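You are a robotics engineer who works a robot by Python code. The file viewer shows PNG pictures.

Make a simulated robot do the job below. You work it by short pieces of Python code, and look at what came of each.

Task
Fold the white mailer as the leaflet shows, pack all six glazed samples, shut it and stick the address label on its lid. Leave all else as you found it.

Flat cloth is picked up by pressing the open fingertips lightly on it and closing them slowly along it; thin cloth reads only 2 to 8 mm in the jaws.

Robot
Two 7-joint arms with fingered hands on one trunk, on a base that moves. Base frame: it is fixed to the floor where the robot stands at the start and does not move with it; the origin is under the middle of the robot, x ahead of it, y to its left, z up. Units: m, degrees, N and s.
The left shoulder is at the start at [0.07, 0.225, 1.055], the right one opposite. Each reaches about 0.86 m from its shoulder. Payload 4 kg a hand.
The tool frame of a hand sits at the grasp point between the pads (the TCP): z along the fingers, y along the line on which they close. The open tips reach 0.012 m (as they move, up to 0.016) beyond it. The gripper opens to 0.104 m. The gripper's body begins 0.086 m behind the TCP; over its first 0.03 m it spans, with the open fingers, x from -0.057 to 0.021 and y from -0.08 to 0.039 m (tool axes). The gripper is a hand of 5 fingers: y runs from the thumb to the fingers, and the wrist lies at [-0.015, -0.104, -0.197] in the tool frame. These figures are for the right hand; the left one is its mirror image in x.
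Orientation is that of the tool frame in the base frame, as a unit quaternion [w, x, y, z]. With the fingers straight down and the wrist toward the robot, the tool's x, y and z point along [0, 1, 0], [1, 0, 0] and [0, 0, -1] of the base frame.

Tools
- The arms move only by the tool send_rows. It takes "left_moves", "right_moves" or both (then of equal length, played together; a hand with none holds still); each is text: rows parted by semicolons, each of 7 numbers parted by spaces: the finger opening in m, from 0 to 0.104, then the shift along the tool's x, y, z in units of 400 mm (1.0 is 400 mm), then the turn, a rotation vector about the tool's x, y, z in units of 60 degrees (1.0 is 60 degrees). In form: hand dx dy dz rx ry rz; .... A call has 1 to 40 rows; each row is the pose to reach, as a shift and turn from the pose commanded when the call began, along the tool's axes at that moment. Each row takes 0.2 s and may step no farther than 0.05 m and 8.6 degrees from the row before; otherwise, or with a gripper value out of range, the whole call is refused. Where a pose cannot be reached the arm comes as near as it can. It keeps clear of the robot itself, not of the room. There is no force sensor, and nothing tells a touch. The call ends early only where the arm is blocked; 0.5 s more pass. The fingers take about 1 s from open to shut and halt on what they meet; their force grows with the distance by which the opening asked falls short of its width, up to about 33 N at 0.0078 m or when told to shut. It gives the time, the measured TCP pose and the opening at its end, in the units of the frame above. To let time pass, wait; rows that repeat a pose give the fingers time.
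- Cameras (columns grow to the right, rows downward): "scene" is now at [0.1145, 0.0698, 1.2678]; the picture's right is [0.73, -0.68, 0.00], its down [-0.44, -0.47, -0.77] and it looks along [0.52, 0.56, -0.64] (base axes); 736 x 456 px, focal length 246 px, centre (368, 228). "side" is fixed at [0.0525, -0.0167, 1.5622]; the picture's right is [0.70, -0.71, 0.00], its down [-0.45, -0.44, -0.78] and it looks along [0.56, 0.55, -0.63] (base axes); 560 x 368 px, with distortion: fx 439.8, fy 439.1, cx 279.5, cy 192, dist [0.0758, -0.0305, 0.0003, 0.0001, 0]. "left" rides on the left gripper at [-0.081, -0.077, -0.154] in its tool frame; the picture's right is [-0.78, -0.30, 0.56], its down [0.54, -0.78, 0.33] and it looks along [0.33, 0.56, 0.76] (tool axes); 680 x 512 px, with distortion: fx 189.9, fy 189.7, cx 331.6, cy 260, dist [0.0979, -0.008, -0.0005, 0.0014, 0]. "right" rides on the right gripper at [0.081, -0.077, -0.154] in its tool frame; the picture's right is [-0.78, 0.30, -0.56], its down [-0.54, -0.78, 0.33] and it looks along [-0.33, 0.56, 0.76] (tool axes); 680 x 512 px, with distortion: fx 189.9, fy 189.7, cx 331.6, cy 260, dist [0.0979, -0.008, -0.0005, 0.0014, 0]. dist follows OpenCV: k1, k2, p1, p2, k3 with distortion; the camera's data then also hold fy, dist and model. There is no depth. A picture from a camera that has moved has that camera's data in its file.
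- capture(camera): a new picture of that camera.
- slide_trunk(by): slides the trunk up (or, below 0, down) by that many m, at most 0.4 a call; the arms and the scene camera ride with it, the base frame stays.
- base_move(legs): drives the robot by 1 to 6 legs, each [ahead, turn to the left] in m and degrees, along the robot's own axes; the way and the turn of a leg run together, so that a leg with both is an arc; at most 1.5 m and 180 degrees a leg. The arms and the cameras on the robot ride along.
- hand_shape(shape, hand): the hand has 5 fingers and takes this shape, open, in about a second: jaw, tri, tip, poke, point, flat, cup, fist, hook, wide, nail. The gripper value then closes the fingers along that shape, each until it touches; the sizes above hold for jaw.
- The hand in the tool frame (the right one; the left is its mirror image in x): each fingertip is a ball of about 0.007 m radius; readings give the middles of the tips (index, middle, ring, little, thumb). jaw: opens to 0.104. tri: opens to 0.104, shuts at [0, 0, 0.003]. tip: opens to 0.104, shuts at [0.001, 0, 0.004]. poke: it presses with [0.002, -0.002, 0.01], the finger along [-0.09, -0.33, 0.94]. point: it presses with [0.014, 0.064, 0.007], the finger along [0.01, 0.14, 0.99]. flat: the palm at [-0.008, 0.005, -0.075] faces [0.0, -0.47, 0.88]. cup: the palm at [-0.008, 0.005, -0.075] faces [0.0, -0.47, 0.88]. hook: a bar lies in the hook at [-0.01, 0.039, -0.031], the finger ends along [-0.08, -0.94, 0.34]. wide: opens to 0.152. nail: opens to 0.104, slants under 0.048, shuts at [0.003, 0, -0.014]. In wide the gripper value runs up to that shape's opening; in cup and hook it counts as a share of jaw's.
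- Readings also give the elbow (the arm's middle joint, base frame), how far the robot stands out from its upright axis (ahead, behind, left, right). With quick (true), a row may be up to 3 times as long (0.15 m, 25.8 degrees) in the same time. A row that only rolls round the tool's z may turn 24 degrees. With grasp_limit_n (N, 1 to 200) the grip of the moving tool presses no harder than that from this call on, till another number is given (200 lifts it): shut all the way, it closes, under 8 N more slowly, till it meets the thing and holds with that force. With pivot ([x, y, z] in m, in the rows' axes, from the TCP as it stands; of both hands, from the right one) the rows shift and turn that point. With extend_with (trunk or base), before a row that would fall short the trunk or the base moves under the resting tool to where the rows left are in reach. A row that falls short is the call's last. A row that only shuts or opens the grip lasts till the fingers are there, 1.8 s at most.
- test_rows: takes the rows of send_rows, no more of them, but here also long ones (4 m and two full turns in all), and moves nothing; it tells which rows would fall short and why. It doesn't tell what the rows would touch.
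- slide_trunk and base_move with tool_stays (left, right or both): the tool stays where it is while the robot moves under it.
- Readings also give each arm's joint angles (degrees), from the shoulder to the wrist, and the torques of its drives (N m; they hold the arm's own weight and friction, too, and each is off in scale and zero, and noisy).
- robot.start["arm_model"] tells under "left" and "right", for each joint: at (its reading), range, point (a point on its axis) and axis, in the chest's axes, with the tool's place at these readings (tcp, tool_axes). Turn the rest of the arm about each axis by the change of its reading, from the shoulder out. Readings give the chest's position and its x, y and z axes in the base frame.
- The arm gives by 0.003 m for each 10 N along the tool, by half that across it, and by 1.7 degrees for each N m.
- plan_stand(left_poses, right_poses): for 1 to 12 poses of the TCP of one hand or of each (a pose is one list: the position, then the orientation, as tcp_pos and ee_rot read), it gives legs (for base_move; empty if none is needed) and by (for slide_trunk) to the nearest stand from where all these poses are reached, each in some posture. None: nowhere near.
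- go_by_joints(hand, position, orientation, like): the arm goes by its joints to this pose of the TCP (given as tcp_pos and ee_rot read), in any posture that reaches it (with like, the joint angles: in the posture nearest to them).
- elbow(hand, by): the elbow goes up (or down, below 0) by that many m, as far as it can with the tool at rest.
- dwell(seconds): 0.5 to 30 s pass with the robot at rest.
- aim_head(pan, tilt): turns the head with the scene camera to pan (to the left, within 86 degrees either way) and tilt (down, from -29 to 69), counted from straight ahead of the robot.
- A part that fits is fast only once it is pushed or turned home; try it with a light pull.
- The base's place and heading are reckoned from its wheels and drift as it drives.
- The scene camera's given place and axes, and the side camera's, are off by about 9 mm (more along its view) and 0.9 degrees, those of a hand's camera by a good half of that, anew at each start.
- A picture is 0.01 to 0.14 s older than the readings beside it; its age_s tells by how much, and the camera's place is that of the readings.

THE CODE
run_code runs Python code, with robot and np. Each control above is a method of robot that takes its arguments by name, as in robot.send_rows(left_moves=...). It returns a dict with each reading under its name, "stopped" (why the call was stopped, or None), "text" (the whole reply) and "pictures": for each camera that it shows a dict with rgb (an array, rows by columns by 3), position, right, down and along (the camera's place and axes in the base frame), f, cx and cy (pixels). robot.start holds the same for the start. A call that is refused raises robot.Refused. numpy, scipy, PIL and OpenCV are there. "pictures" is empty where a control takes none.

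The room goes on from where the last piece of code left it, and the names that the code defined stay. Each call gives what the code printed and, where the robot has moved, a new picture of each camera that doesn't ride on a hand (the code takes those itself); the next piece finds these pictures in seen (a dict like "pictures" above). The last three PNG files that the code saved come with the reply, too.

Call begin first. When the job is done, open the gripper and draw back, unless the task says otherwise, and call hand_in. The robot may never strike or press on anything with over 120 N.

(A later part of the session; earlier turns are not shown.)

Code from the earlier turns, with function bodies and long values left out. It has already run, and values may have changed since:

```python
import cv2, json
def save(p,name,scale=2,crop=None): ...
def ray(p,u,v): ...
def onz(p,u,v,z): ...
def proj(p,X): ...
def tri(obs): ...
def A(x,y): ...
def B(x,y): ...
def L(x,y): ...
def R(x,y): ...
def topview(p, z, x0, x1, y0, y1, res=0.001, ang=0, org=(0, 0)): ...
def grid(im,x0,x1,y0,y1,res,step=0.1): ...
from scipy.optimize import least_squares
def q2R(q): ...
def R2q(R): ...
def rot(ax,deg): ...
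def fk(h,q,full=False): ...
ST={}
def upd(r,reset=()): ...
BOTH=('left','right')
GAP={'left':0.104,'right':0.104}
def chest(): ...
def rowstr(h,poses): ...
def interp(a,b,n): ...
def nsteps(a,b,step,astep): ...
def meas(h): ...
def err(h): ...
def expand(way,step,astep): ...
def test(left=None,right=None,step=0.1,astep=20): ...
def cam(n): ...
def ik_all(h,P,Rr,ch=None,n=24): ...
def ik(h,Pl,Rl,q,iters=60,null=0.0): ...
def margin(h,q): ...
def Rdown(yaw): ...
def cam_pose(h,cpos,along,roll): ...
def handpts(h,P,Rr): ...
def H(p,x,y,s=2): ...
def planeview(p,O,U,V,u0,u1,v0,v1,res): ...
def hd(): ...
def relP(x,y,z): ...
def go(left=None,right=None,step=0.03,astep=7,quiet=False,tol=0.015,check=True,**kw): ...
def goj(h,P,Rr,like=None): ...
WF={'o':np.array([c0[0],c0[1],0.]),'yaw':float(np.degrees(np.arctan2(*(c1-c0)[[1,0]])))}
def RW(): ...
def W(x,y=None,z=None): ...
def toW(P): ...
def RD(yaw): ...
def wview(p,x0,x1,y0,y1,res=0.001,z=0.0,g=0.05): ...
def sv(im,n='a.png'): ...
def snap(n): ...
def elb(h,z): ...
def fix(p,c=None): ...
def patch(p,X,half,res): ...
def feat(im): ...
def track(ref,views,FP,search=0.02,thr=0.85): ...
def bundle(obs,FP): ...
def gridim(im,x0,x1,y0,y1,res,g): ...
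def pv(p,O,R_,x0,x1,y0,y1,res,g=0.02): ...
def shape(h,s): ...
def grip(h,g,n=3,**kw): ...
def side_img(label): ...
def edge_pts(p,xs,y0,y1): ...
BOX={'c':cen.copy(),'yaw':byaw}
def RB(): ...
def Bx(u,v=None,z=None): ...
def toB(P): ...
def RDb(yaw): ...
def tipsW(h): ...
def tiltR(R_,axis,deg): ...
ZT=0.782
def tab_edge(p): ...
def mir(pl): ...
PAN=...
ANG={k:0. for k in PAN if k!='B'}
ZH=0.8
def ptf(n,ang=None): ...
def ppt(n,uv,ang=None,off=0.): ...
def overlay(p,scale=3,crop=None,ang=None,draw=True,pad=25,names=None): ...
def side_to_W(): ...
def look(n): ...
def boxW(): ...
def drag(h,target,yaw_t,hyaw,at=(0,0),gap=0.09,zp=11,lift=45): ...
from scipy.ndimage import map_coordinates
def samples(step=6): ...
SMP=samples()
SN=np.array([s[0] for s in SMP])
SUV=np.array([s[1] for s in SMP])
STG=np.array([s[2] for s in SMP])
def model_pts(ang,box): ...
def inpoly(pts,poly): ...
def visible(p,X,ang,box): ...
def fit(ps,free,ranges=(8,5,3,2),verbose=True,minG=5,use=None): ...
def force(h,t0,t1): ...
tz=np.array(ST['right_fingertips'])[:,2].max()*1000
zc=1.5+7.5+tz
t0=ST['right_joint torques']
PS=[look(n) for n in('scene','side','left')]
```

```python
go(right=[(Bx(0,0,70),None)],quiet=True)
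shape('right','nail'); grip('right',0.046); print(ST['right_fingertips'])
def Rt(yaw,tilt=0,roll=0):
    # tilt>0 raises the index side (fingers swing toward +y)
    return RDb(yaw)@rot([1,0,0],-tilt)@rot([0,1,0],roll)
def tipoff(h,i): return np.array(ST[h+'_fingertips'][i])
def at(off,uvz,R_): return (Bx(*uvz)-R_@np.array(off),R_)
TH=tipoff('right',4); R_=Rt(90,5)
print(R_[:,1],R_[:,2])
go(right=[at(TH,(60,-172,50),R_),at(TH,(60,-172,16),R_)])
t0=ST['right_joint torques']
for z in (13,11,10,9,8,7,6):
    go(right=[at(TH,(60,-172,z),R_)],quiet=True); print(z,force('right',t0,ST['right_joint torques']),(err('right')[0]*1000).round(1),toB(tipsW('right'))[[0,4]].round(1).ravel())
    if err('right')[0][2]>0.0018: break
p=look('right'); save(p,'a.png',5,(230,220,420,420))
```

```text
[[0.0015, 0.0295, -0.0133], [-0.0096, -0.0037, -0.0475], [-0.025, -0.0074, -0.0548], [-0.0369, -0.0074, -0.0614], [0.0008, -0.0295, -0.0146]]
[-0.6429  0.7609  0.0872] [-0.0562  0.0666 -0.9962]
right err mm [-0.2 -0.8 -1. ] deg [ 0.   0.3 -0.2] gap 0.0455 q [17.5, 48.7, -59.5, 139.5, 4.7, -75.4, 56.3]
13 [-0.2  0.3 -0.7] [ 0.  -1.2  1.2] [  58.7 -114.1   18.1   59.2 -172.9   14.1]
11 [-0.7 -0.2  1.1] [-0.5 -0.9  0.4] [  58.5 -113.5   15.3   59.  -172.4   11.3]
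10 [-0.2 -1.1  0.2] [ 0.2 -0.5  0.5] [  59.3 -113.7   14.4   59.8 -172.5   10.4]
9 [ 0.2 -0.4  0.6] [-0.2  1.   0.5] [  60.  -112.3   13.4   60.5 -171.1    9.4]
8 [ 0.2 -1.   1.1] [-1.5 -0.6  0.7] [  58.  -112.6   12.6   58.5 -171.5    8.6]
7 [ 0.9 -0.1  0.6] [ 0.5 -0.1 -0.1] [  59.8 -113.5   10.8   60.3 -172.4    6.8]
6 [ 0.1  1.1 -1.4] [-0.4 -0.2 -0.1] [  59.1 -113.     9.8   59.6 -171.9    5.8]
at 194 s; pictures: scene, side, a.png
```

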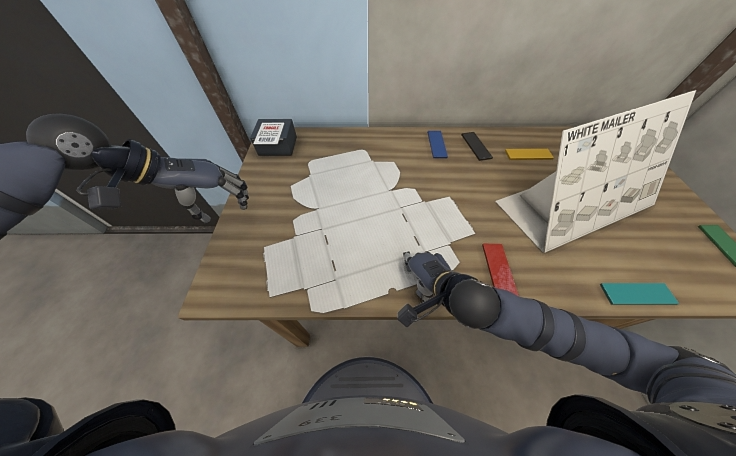

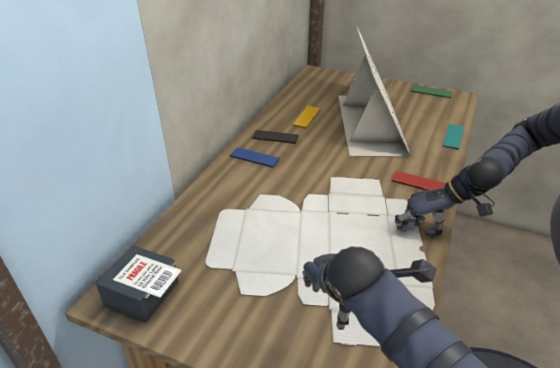

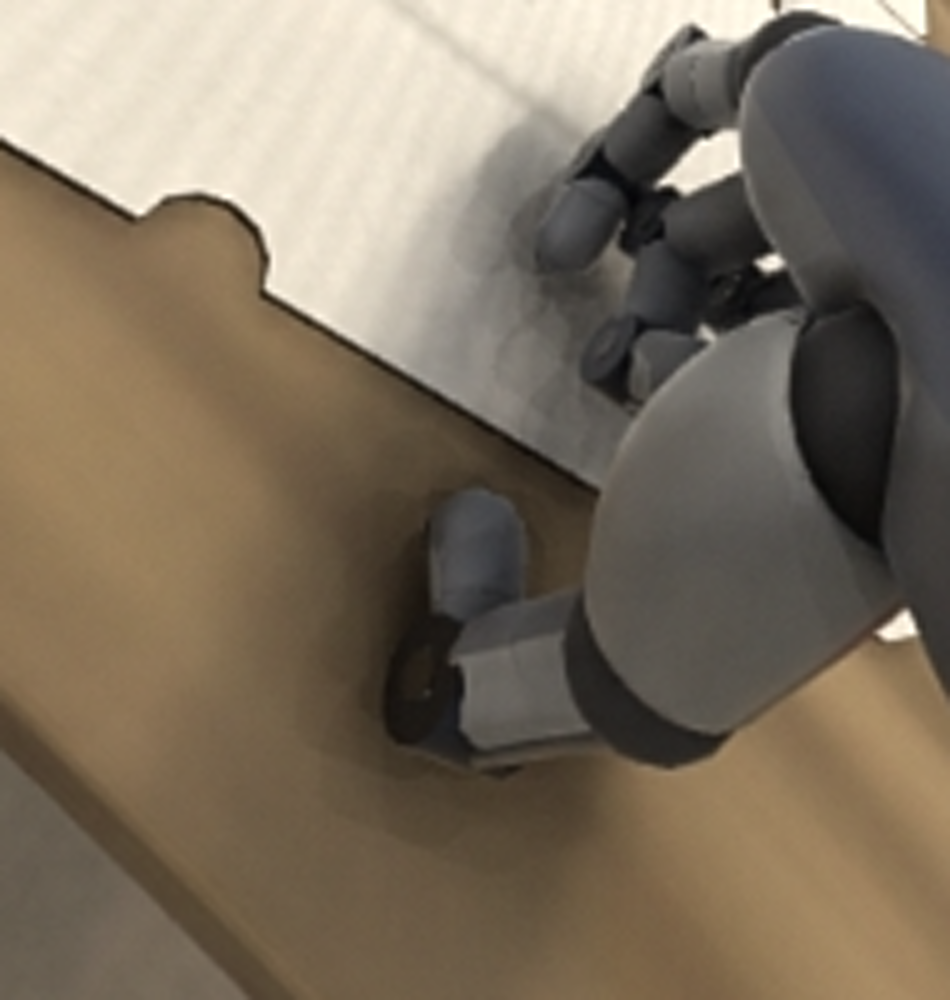

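```python
for z in (5,4,3,2,1):
    go(right=[at(TH,(60,-172,z),R_)],quiet=True); print(z,force('right',t0,ST['right_joint torques']),(err('right')[0]*1000).round(1),toB(tipsW('right'))[[0,4]].round(1).ravel())
    if err('right')[0][2]>0.0016: break
p=look('right'); save(p,'a.png',5,(230,220,420,420))
```

```text
5 [-1.4  0.5  1.8] [ 0.  -0.1  0.8] [  59.3 -113.2    9.7   60.  -172.1    5.7]
4 [0.4 0.6 4.8] [ 0.  -0.5  1.7] [  59.2 -113.5    9.6   59.7 -172.4    5.6]
at 195 s; pictures: scene, side, a.png
```

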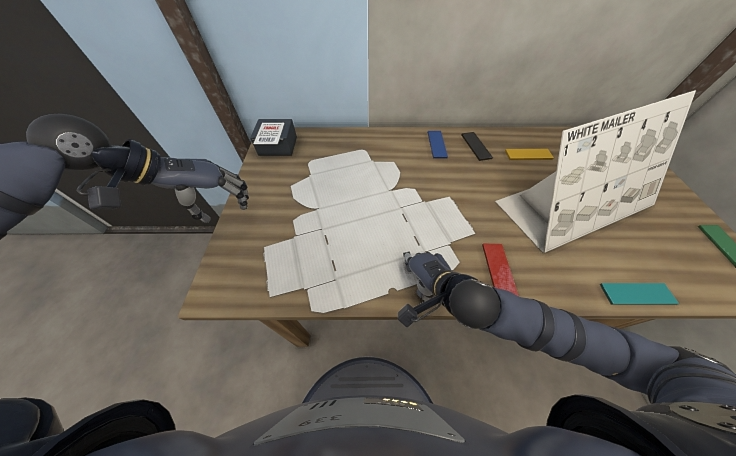

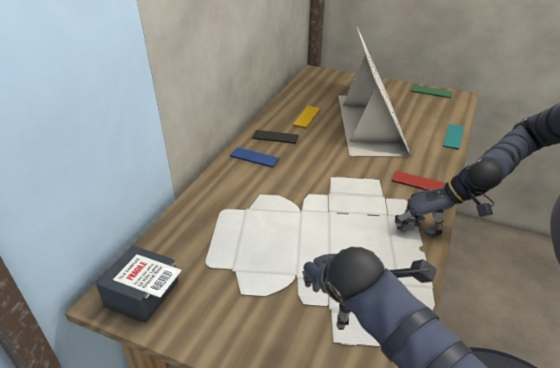

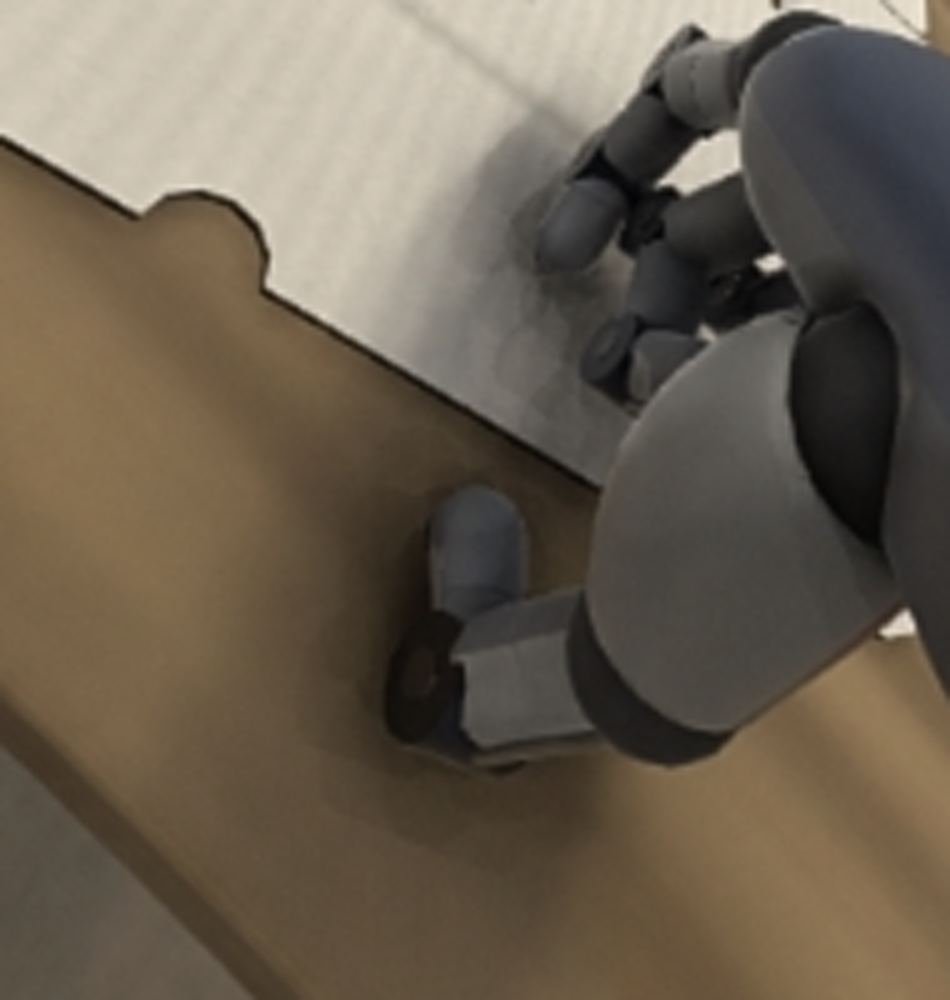

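```python
ims=[]
for v in (-162,-156,-151,-146):
    go(right=[at(TH,(60,v,4.5),R_)],step=0.003,quiet=True); print(v,force('right',t0,ST['right_joint torques']),(RB().T@err('right')[0]*1000).round(1),toB(tipsW('right'))[[0,4]].round(1).ravel())
    p=look('right'); ims.append(cv2.resize(p['rgb'][230:400,230:400],None,fx=4,fy=4,interpolation=cv2.INTER_CUBIC))
sv(np.vstack([np.hstack(ims[:2]),np.hstack(ims[2:])]))
PS=[look(n) for n in('scene','side','left')]
print(fit(PS,['x','y','yaw','F']))
sv(overlay(PS[0],4),'b.png')
```

```text
-162 [-0.2 -2.7  5.4] [-0.6 -1.7  1.3] [  58.7 -104.9    9.6   59.2 -166.3    4.6]
-156 [-1.6 -1.   1.2] [-1.3  0.6  1.9] [  58.   -96.5   10.2   59.4 -157.2    7.6]
-151 [ 0.3 -3.6  2.3] [-0.6 -2.1  1.7] [  58.7  -94.2   10.    60.1 -154.9    7.4]
-146 [ 1.  -5.4  3.2] [-1.1 -0.9  2.1] [  58.1  -88.1   10.5   59.5 -148.7    7.7]
fit n 2718 med 0.28 (array([0.4291, 0.2036]), np.float64(18.87)) {'F': 1.0}
[-4.8349  5.5291  0.4439  1.0476]
scene crop (237, 122, 498, 334) scale 4
at 199 s; pictures: scene, side, a.png, b.png
```

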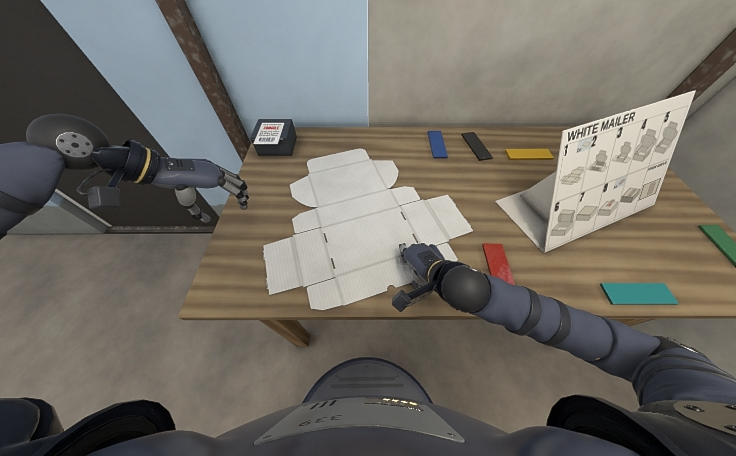

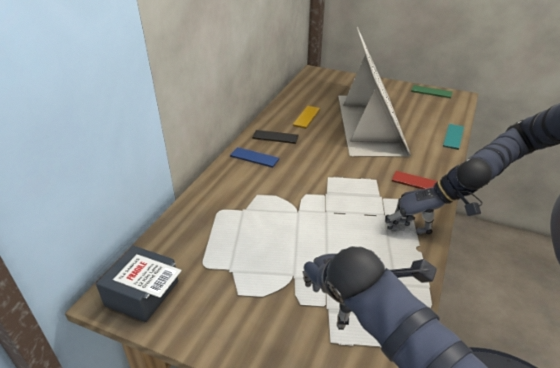

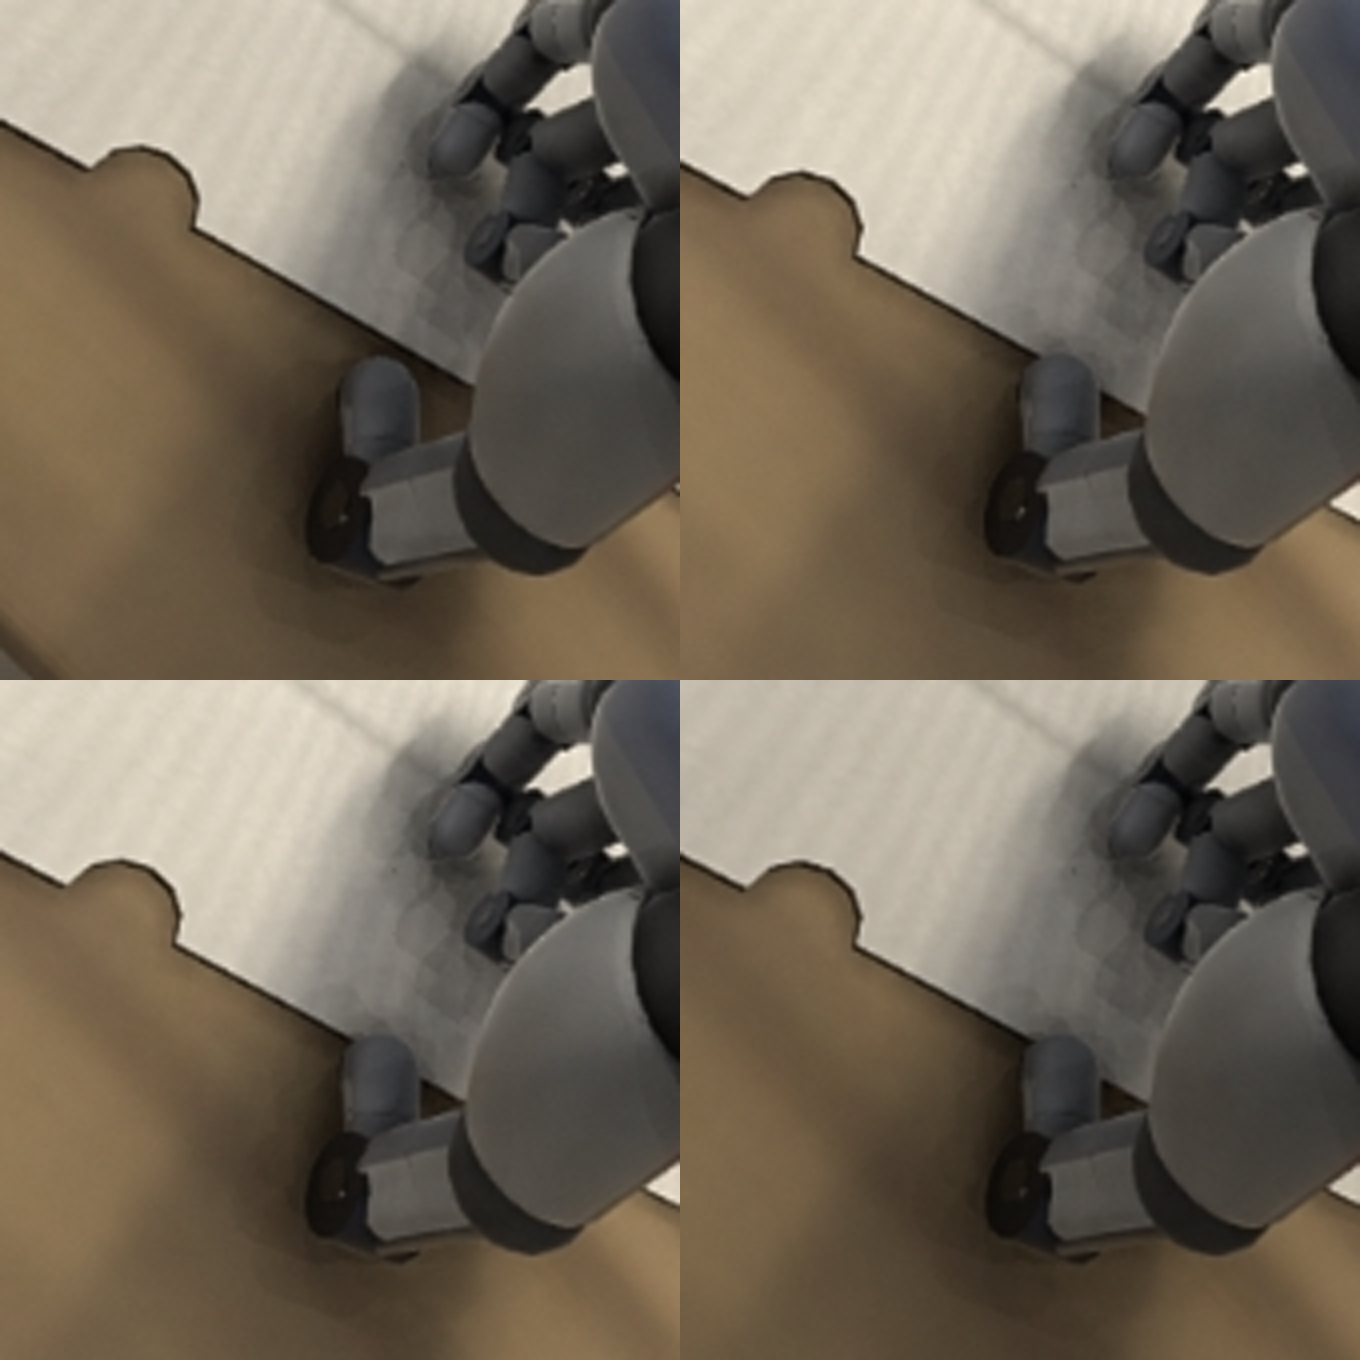

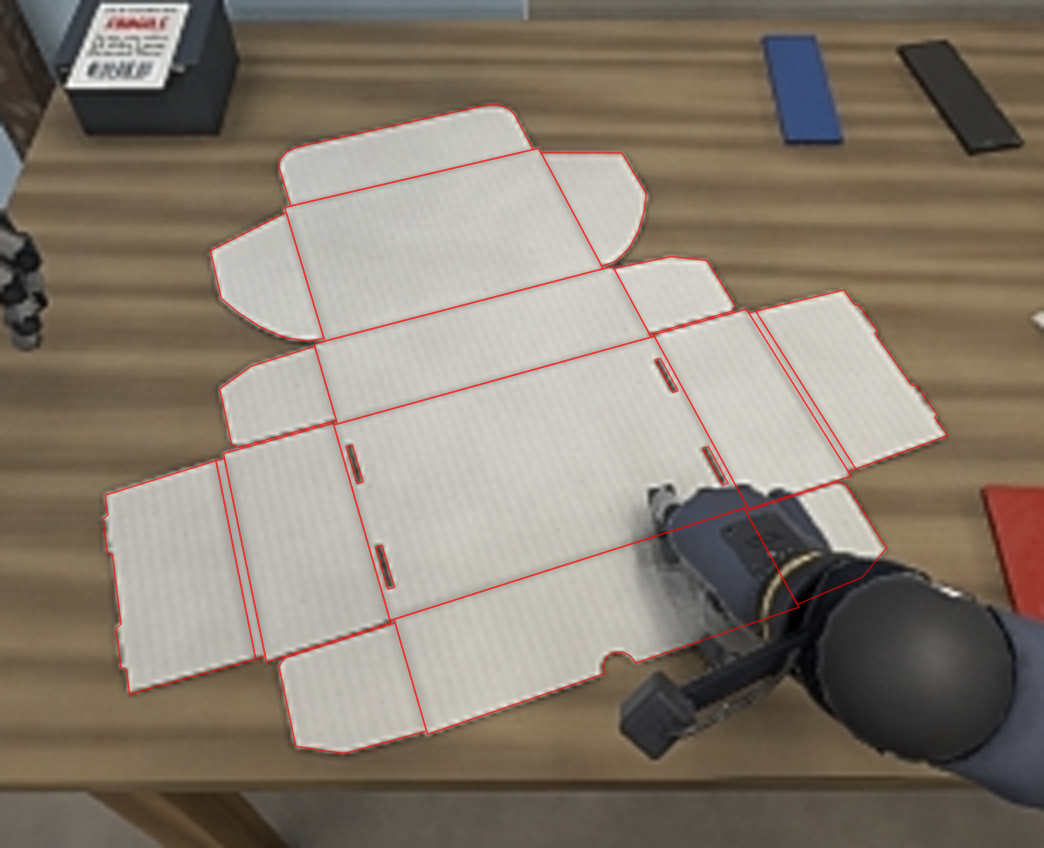

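```python
ANG['F']=0
tp=toB(tipsW('right'))[4]; print(tp)
go(right=[at(TH,(tp[0],tp[1]+3,9),R_),at(TH,(tp[0],tp[1]+6,22),R_)],step=0.003)
PS=[look(n) for n in('scene','side','left','right')]
print(fit(PS,['x','y','yaw','F']))
sv(overlay(PS[0],4),'b.png'); save(PS[3],'a.png',5,(200,220,420,420))
```

```text
[  58.4484 -156.5477    7.7344]
right err mm [-0.5 -1.6  0.8] deg [ 0.2  0.2 -0.1] gap 0.0463 q [22.2, 45.5, -58.9, 135.9, 8.9, -76.4, 54.3]
fit n 3307 med 0.28 (array([0.4287, 0.2046]), np.float64(19.15)) {'F': 0.6}
[-0.7369  0.7904  0.2804  0.6131]
scene crop (237, 122, 497, 335) scale 4
at 201 s; pictures: scene, side, b.png, a.png
```

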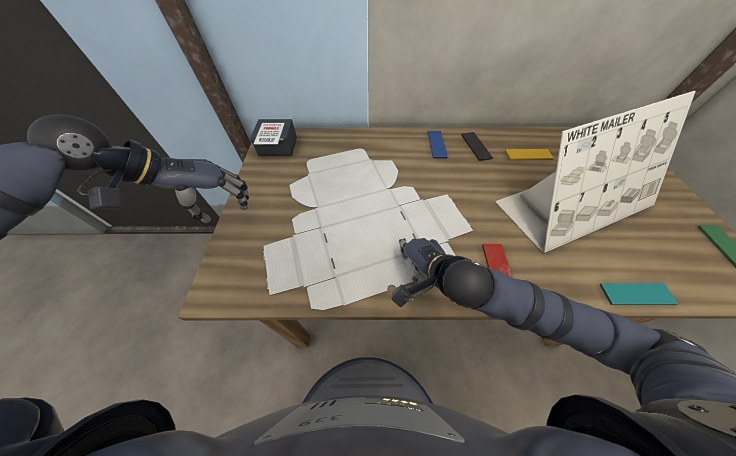

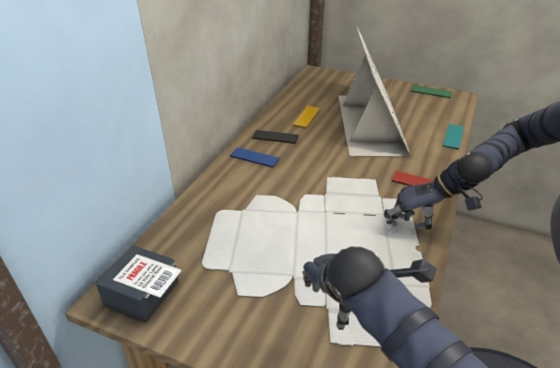

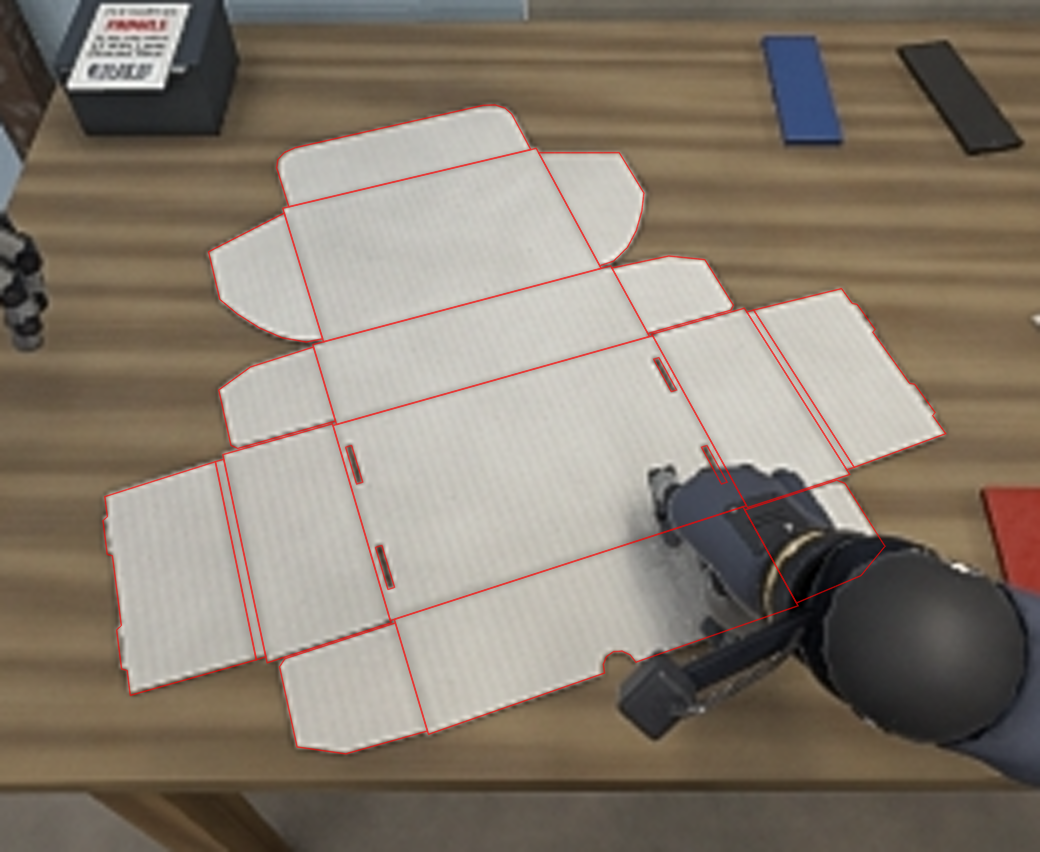

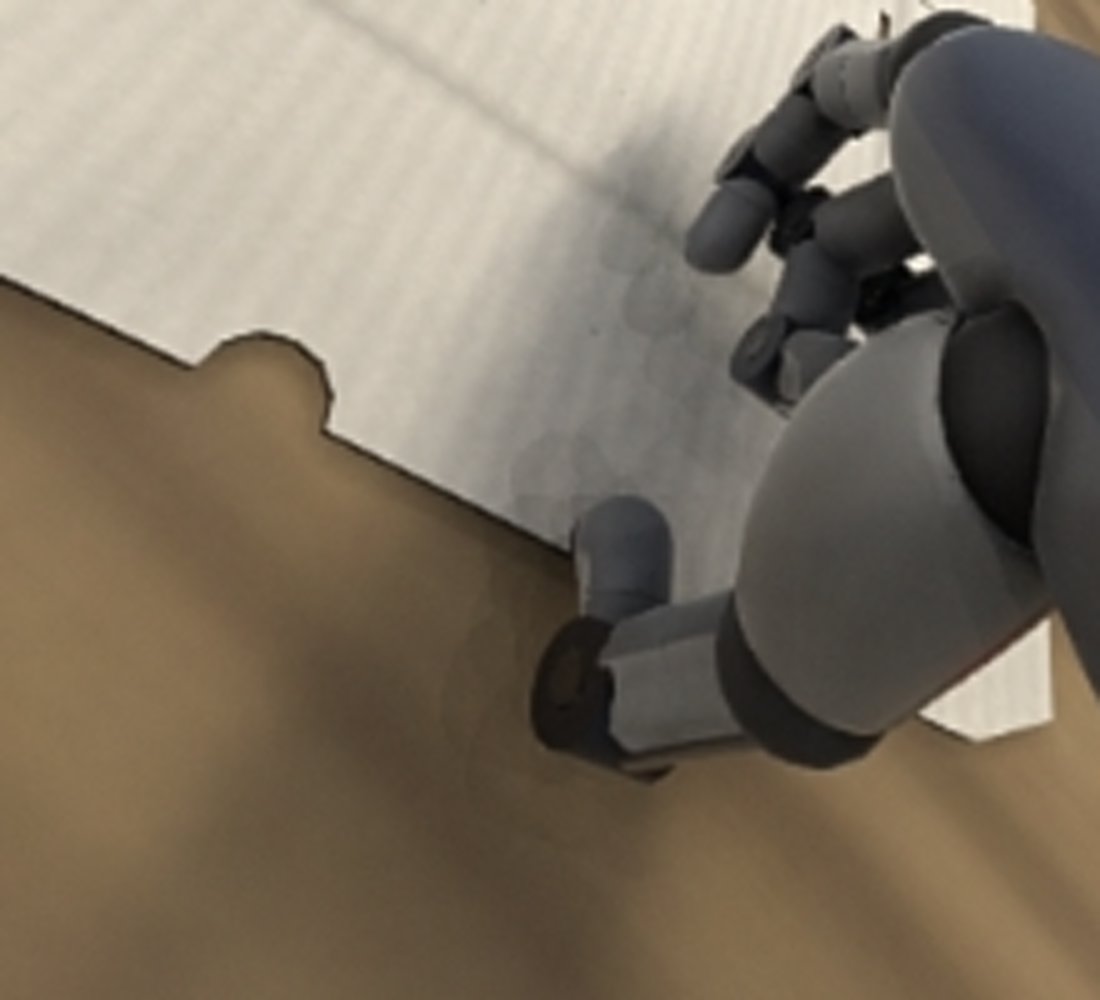

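```python
ANG['F']=0
go(right=[at(TH,(60,-150,70),R_)],quiet=True)
shape('right','poke'); shape('left','poke')
TP={h:tipoff(h,0) for h in BOTH}; print(TP)
RP={'right':RD(150),'left':RD(30)}
go(right=[at(TP['right'],(205,92,70),RP['right'])],left=[at(TP['left'],(-205,92,70),RP['left'])])
go(right=[at(TP['right'],(205,92,13),RP['right'])],left=[at(TP['left'],(-205,92,13),RP['left'])],step=0.015)
T0={h:ST[h+'_joint torques'] for h in BOTH}
for z in (9,8,7,6,5,4):
    go(right=[at(TP['right'],(205,92,z),RP['right'])],left=[at(TP['left'],(-205,92,z),RP['left'])],quiet=True)
    print(z,[(force(h,T0[h],ST[h+'_joint torques']),toB(tipsW(h))[0].round(1)) for h in BOTH])
```

```text
{'left': array([-0.0013,  0.0098,  0.0048]), 'right': array([0.002 , 0.0007, 0.002 ])}
left err mm [ 1.1  0.7 -0.1] deg [-0.2 -0.2 -0.1] gap 0.0 q [47.9, 58.7, -53.2, 105.7, 84.7, -60.4, -24.3]
right err mm [-0.1 -0.1  0.3] deg [ 0.   0.2 -0.1] gap 0.0 q [58.8, 34.2, -51.5, 71.3, 80.5, -67.8, -36.2]
left err mm [-0.4  1.6 -0.2] deg [-0.2 -0.2 -0.1] gap 0.0 q [42.6, 56.7, -55.1, 101.5, 82.0, -54.6, -28.5]
right err mm [-0.6 -1.5 -0.5] deg [ 0.   0.2 -0.1] gap 0.0 q [55.0, 32.6, -53.5, 66.6, 80.8, -62.0, -41.1]
9 [(array([-0.1,  0.3,  1.1]), array([-225.7,   85.7,   15.3])), (array([ 0.5, -1.9,  2.1]), array([204.5,  93. ,   8.7]))]
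8 [(array([-0.4, -0.3,  1. ]), array([-225.7,   85.6,   15.2])), (array([ 1.1, -3.2,  3.4]), array([205.1,  92.9,   8.9]))]
7 [(array([0.1, 0.5, 0.8]), array([-226.1,   84.3,   14. ])), (array([ 0.9, -2.2,  1.5]), array([206.2,  91.4,   6.6]))]
6 [(array([-1.6, -0.8,  2.5]), array([-226.4,   84.2,   13.9])), (array([ 0.1, -3.5,  5.8]), array([204.9,  92.2,   4.7]))]
5 [(array([-1.7, -0.6,  2.3]), array([-226.1,   83.8,   11.7])), (array([ 1.3, -1.2,  7.7]), array([204.6,  92.6,   4.6]))]
4 [(array([-1.8, -0.8,  2.6]), array([-227.3,   84.5,   12. ])), (array([ 0. , -1.4,  9.5]), array([204.1,  92.1,   7. ]))]
at 213 s; pictures: scene, side
```

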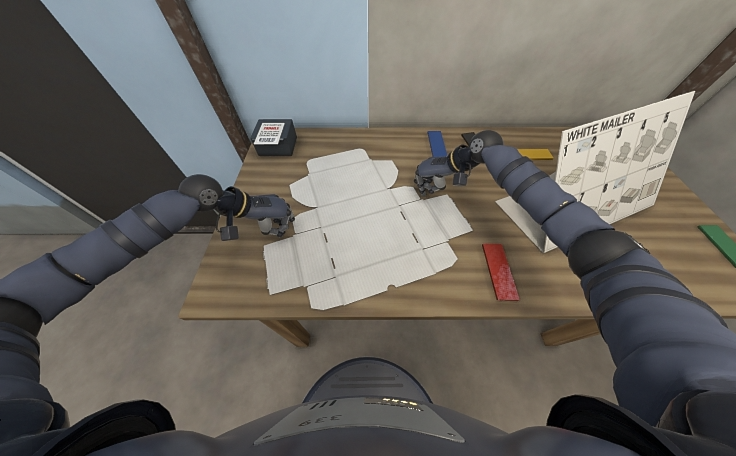

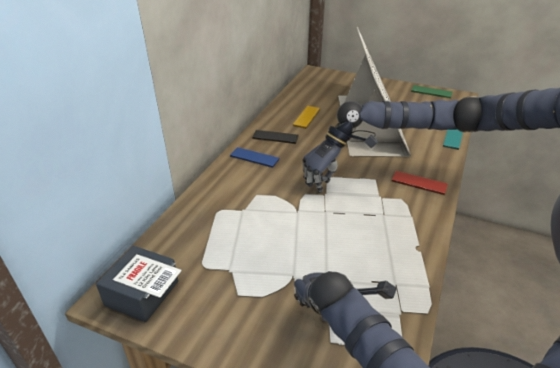

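```python
print(ST['left_fingertips'],ST['right_fingertips'])
go(right=[at(TP['right'],(205,92,40),RP['right'])],left=[at(TP['left'],(-205,92,40),RP['left'])],quiet=True)
for g in (0.104,0.05,0.0,0.104):
    for h in BOTH:
        grip(h,g); print(h,g,ST[h+'_finger_gap'],ST[h+'_fingertips'])
```

```text
[[-0.0041, -0.012, -0.0021], [0.0083, -0.0042, -0.0471], [0.0247, -0.0062, -0.0551], [0.0374, -0.0087, -0.0621], [-0.0148, 0.0095, -0.0402]] [[0.0022, 0.0002, 0.0032], [-0.0092, -0.0043, -0.0458], [-0.0244, -0.0067, -0.0555], [-0.0357, -0.0079, -0.0616], [0.0056, -0.003, -0.0415]]
left 0.104 0.0 [[-0.0041, -0.012, -0.0021], [0.0083, -0.0042, -0.0471], [0.0247, -0.0062, -0.0551], [0.0374, -0.0087, -0.0621], [-0.0148, 0.0095, -0.0402]]
right 0.104 0.0 [[0.0025, 0.0011, 0.0026], [-0.0092, -0.0043, -0.0458], [-0.0244, -0.0067, -0.0555], [-0.0357, -0.0079, -0.0616], [0.0056, -0.003, -0.0415]]
left 0.05 0.0 [[-0.0041, -0.012, -0.0021], [0.0083, -0.0042, -0.0471], [0.0247, -0.0062, -0.0551], [0.0374, -0.0087, -0.0621], [-0.0148, 0.0095, -0.0402]]
right 0.05 0.0 [[0.0025, 0.0011, 0.0026], [-0.0092, -0.0043, -0.0458], [-0.0244, -0.0067, -0.0555], [-0.0357, -0.0079, -0.0616], [0.0056, -0.003, -0.0415]]
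left 0.0 0.0 [[-0.0041, -0.012, -0.0021], [0.0083, -0.0042, -0.0471], [0.0247, -0.0062, -0.0551], [0.0374, -0.0087, -0.0621], [-0.0148, 0.0095, -0.0402]]
right 0.0 0.0 [[0.0025, 0.0011, 0.0026], [-0.0092, -0.0043, -0.0458], [-0.0244, -0.0067, -0.0555], [-0.0357, -0.0079, -0.0616], [0.0056, -0.003, -0.0415]]
left 0.104 0.0 [[-0.0041, -0.012, -0.0021], [0.0083, -0.0042, -0.0471], [0.0247, -0.0062, -0.0551], [0.0374, -0.0087, -0.0621], [-0.0148, 0.0095, -0.0402]]
right 0.104 0.0 [[0.0025, 0.0011, 0.0026], [-0.0092, -0.0043, -0.0458], [-0.0244, -0.0067, -0.0555], [-0.0357, -0.0079, -0.0616], [0.0056, -0.003, -0.0415]]
at 250 s; pictures: scene, side
```

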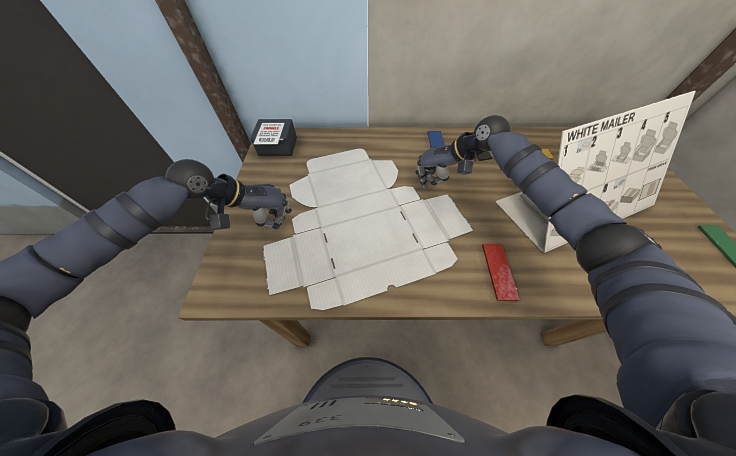

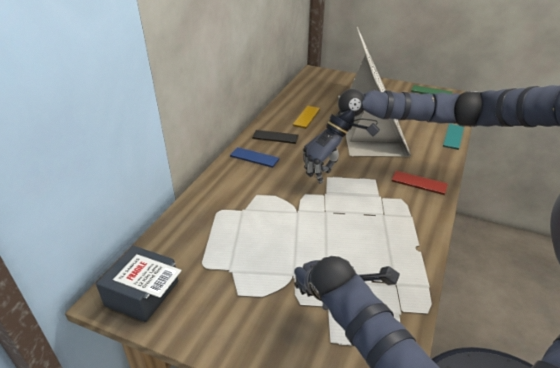

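```python
go(left=[at(TP['left'],(-205,92,60),RP['left'])],quiet=True)
shape('left','nail'); grip('left',0.046,2); shape('left','poke'); upd(robot.dwell(seconds=1.5)); print(ST['left_fingertips'])
GAP['left']=GAP['right']=0.0
TP={h:tipoff(h,0) for h in BOTH}; print(TP)
```

```text
[[-0.0021, 0.0, 0.0026], [0.009, -0.0045, -0.0473], [0.0245, -0.0065, -0.0547], [0.037, -0.0094, -0.0621], [-0.0064, -0.0024, -0.0411]]
{'left': array([-0.0021,  0.    ,  0.0026]), 'right': array([0.0025, 0.0011, 0.0026])}
at 257 s; pictures: scene, side
```

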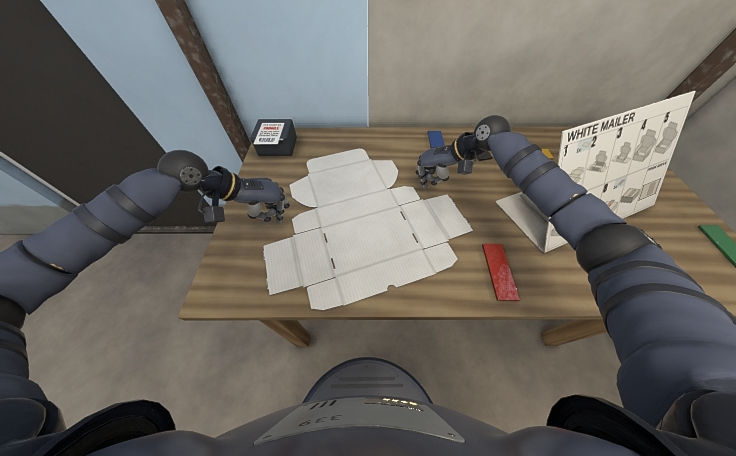

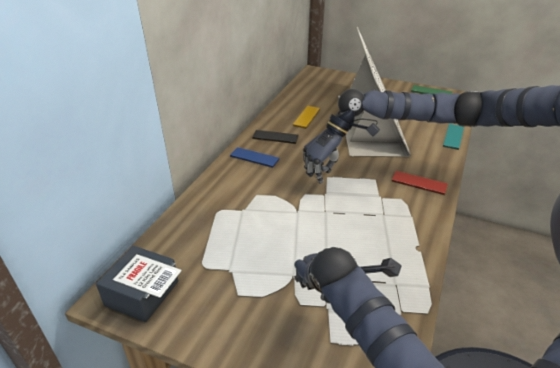

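```python
PS=[look(n) for n in('scene','side')]; fit(PS,['x','y','yaw'])
def both(r,l,**kw): return go(right=[at(TP['right'],x,RP['right']) for x in r],left=[at(TP['left'],x,RP['left']) for x in l],**kw)
both([(205,92,15)],[(-207,90,15)],quiet=True)
both([(205,92,6),(195,83,6)],[(-207,90,6),(-205,79,6)],step=0.004)
def setbox(x,y,yaw): BOX['c']=W(x,y,0); BOX['yaw']=WF['yaw']+yaw
setbox(0.39,0.150,9)
both([(195,83,6)],[(-205,79,6)],step=0.006)
PS=[look(n) for n in('scene','side')]
sv(overlay(PS[0],4))
```

```text
fit n 1991 med 0.28 (array([0.4292, 0.2049]), np.float64(19.18)) {}
left err mm [-0.   0.3  0.4] deg [-0.1 -0.1 -0.1] gap 0.0 q [42.2, 56.1, -56.7, 103.2, 79.4, -53.0, -25.7]
right err mm [ 0.  -1.1  1.6] deg [ 0.1  0.1 -0.1] gap 0.0 q [52.9, 33.4, -53.0, 70.1, 79.1, -61.4, -39.0]
left err mm [ 1.1 -0.3  1. ] deg [-0.  -0.1 -0.1] gap 0.0 q [39.0, 61.9, -55.1, 104.6, 84.2, -50.9, -30.8]
right err mm [ 0.5 -0.7  2.1] deg [ 0.2  0.2 -0.2] gap 0.0 q [45.0, 43.4, -54.5, 93.9, 73.2, -58.1, -23.7]
scene crop (215, 133, 492, 350) scale 4
at 263 s; pictures: scene, side, a.png
```

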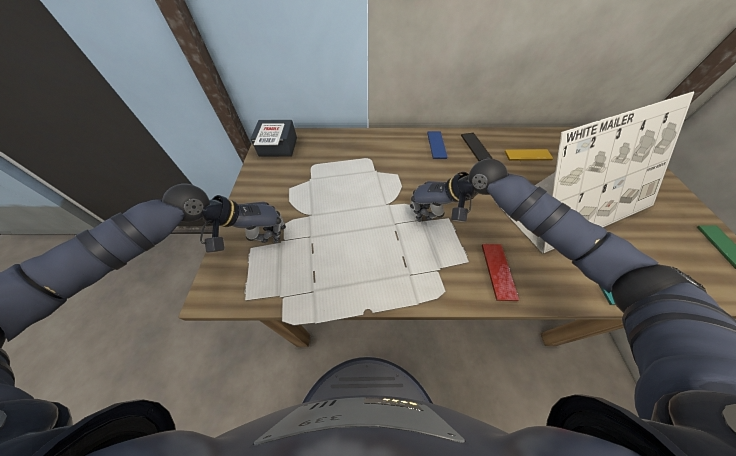

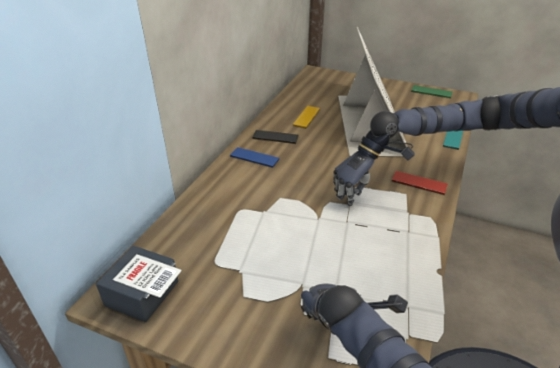

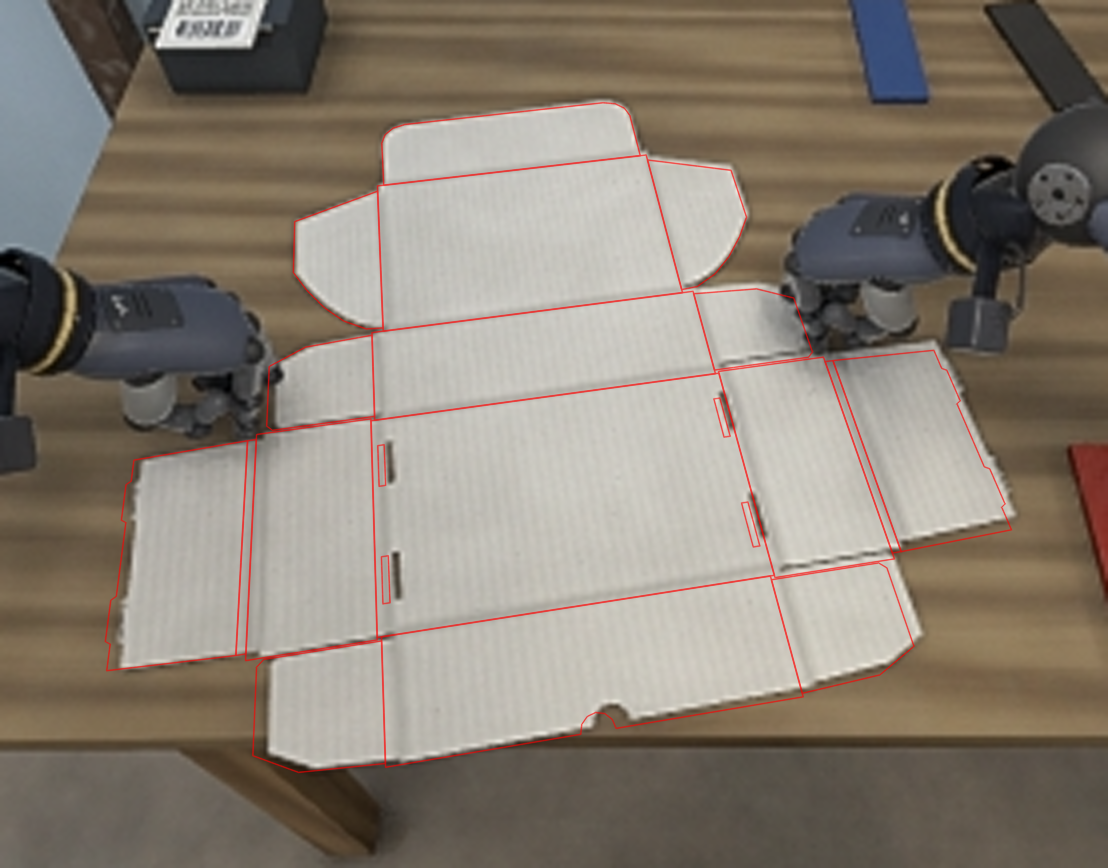

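```python
setbox(0.345,0.09,-0.8)
both([(195,83,6)],[(-205,79,6)],step=0.006)
both([(200,88,10),(205,92,60)],[(-207,84,10),(-207,90,60)],quiet=True)
PS=[look(n) for n in('scene','side','left','right')]
fit(PS,['x','y','yaw']); fit(PS,['F','FL','FR'])
sv(overlay(PS[0],4))
```

```text
left err mm [1.2 0.1 0.3] deg [-0.1 -0.1 -0.1] gap 0.0 q [35.0, 68.8, -53.5, 107.0, 89.6, -48.0, -36.1]
right err mm [-0.5 -0.7  2.7] deg [ 0.2  0.3 -0.2] gap 0.0 q [36.9, 49.6, -55.5, 114.6, 61.5, -56.9, -7.1]
fit n 3191 med 0.29 (array([0.3485, 0.0923]), np.float64(-0.01)) {}
fit n 3187 med 0.28 (array([0.3485, 0.0923]), np.float64(-0.01)) {'F': -2.1, 'FL': 1.4, 'FR': 2.3}
scene crop (189, 146, 481, 370) scale 4
at 267 s; pictures: scene, side, a.png
```

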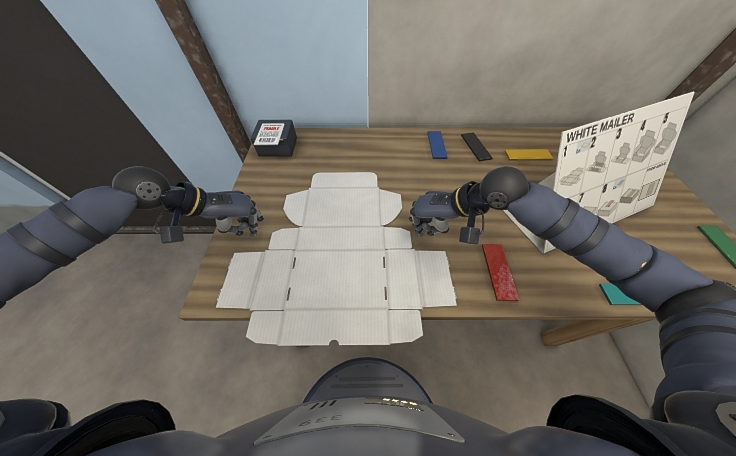

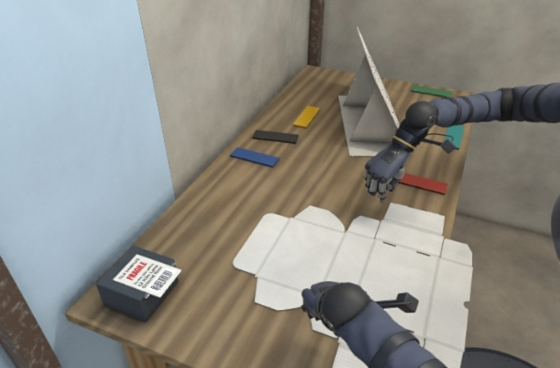

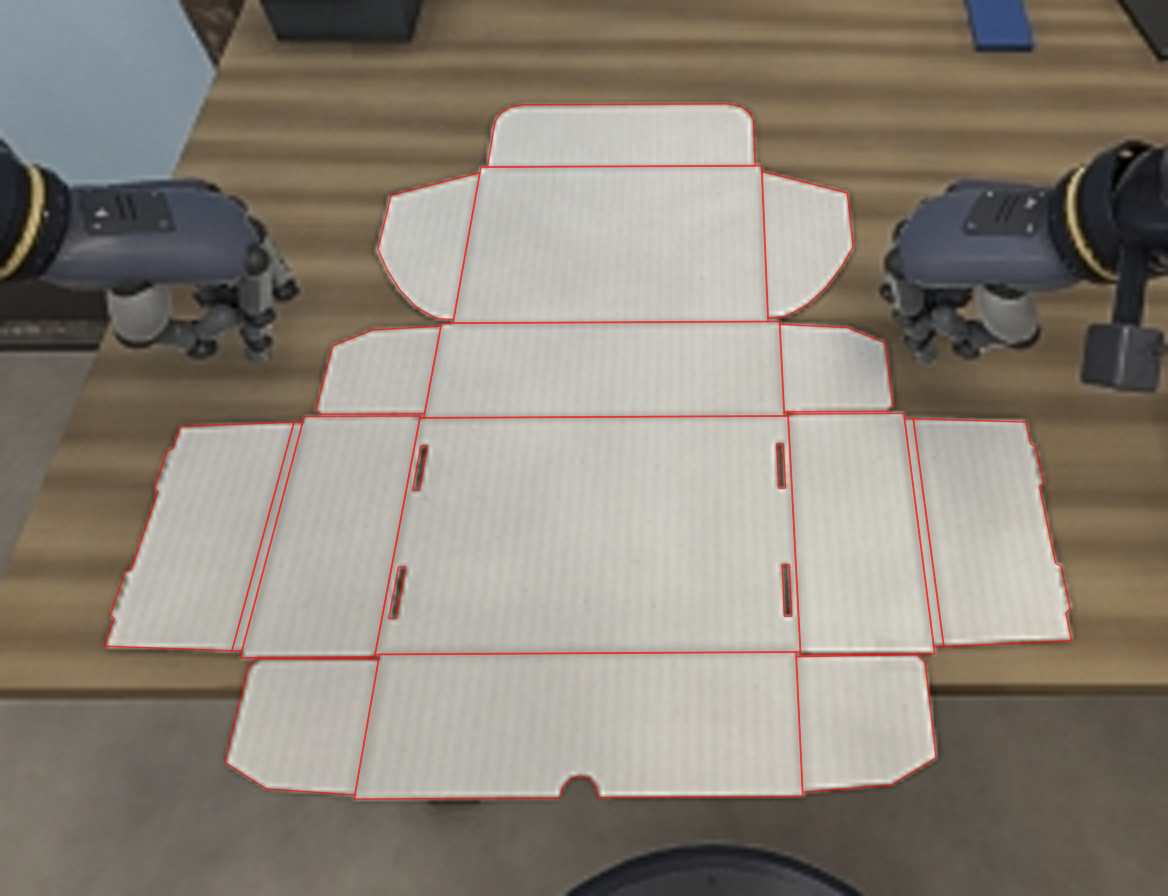

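```python
def reloc(cams=('scene','left','right'),ranges=(12,8,5,3,2)):
    bw,by=toW(Bx(0,0,0)),BOX['yaw']-WF['yaw']
    fit([look(n) for n in cams],['x','y','yaw'],ranges=ranges,verbose=False)
    old=WF['o'].copy(),WF['yaw']
    WF['yaw']=BOX['yaw']-by; o=Bx(0,0,0)-RW()@np.array([bw[0],bw[1],0]); WF['o']=np.array([o[0],o[1],0.])
    print('reloc',round(WF['yaw']-old[1],2),(toW(old[0]+[0,0,ZT])*1000).round(1),'chest',toW(chest()[0]).round(3),'heading',round(hd()-WF['yaw'],1))
ANG.update(F=-1,FL=0,FR=0)
r=robot.base_move(legs=[[-0.10,0]]); upd(r,BOTH); reloc()
go(left=[at(TP['left'],(-90,25,50),RDb(15))]); go(left=[at(TP['left'],(-90,25,14),RDb(15)),at(TP['left'],(-90,25,6),RDb(15))],step=0.008)
shape('right','nail'); grip('right',0.046,2); TH=tipoff('right',4); print(TH)
R_=Rt(105,25)
def arcF(u,th,r=62,off=7.8):
    t=np.radians(th); return (u,-76.5-r*np.cos(t)-off*np.sin(t),0.8+r*np.sin(t)-off*np.cos(t))
go(right=[at(TH,(55,-185,60),R_),at(TH,(55,-185,-12),R_)])
go(right=[at(TH,arcF(55,-4.5),R_)],step=0.01)
PS=[look(n) for n in('scene','side','left','right')]
sv(overlay(PS[0],4)); save(PS[3],'b.png',2)
```

```text
reloc 0.15 [-0.5  1.7  0. ] chest [ 0.417 -0.386  0.371] heading 90.5
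left err mm [ 0.7  0.2 -1.6] deg [-0.   0.3 -0.1] gap 0.0 q [48.6, 48.2, -55.4, 100.9, 85.0, -64.8, -35.8]
left err mm [-0.3  2.3  2.6] deg [0.5 0.  0. ] gap 0.0 q [45.0, 46.7, -56.4, 97.3, 83.3, -60.9, -39.5]
[ 0.0005 -0.0294 -0.0149]
right hand would fall short: row 8, 9, 10, 11 (row 8: the arm would meet the robot's body; short by 0.028 m and 7.0 degrees; another posture of the arm reaches the last pose; with extend_with the robot looks for a place from which the rows are in reach)
right fingertips at the last pose, as now bent (base frame): [[0.772, 0.121, 0.794], [0.806, 0.091, 0.809], [0.823, 0.096, 0.815], [0.835, 0.1, 0.821], [0.804, 0.077, 0.769]]
Traceback (most recent call last):
  File "code40", line 15, in <module>
    go(right=[at(TH,(55,-185,60),R_),at(TH,(55,-185,-12),R_)])
    ~~^^^^^^^^^^^^^^^^^^^^^^^^^^^^^^^^^^^^^^^^^^^^^^^^^^^^^^^^
  File "code13", line 12, in go
    print(t['text']); raise RuntimeError('not in reach')
                      ^^^^^^^^^^^^^^^^^^^^^^^^^^^^^^^^^^
RuntimeError: not in reach
at 274 s; pictures: scene, side
```

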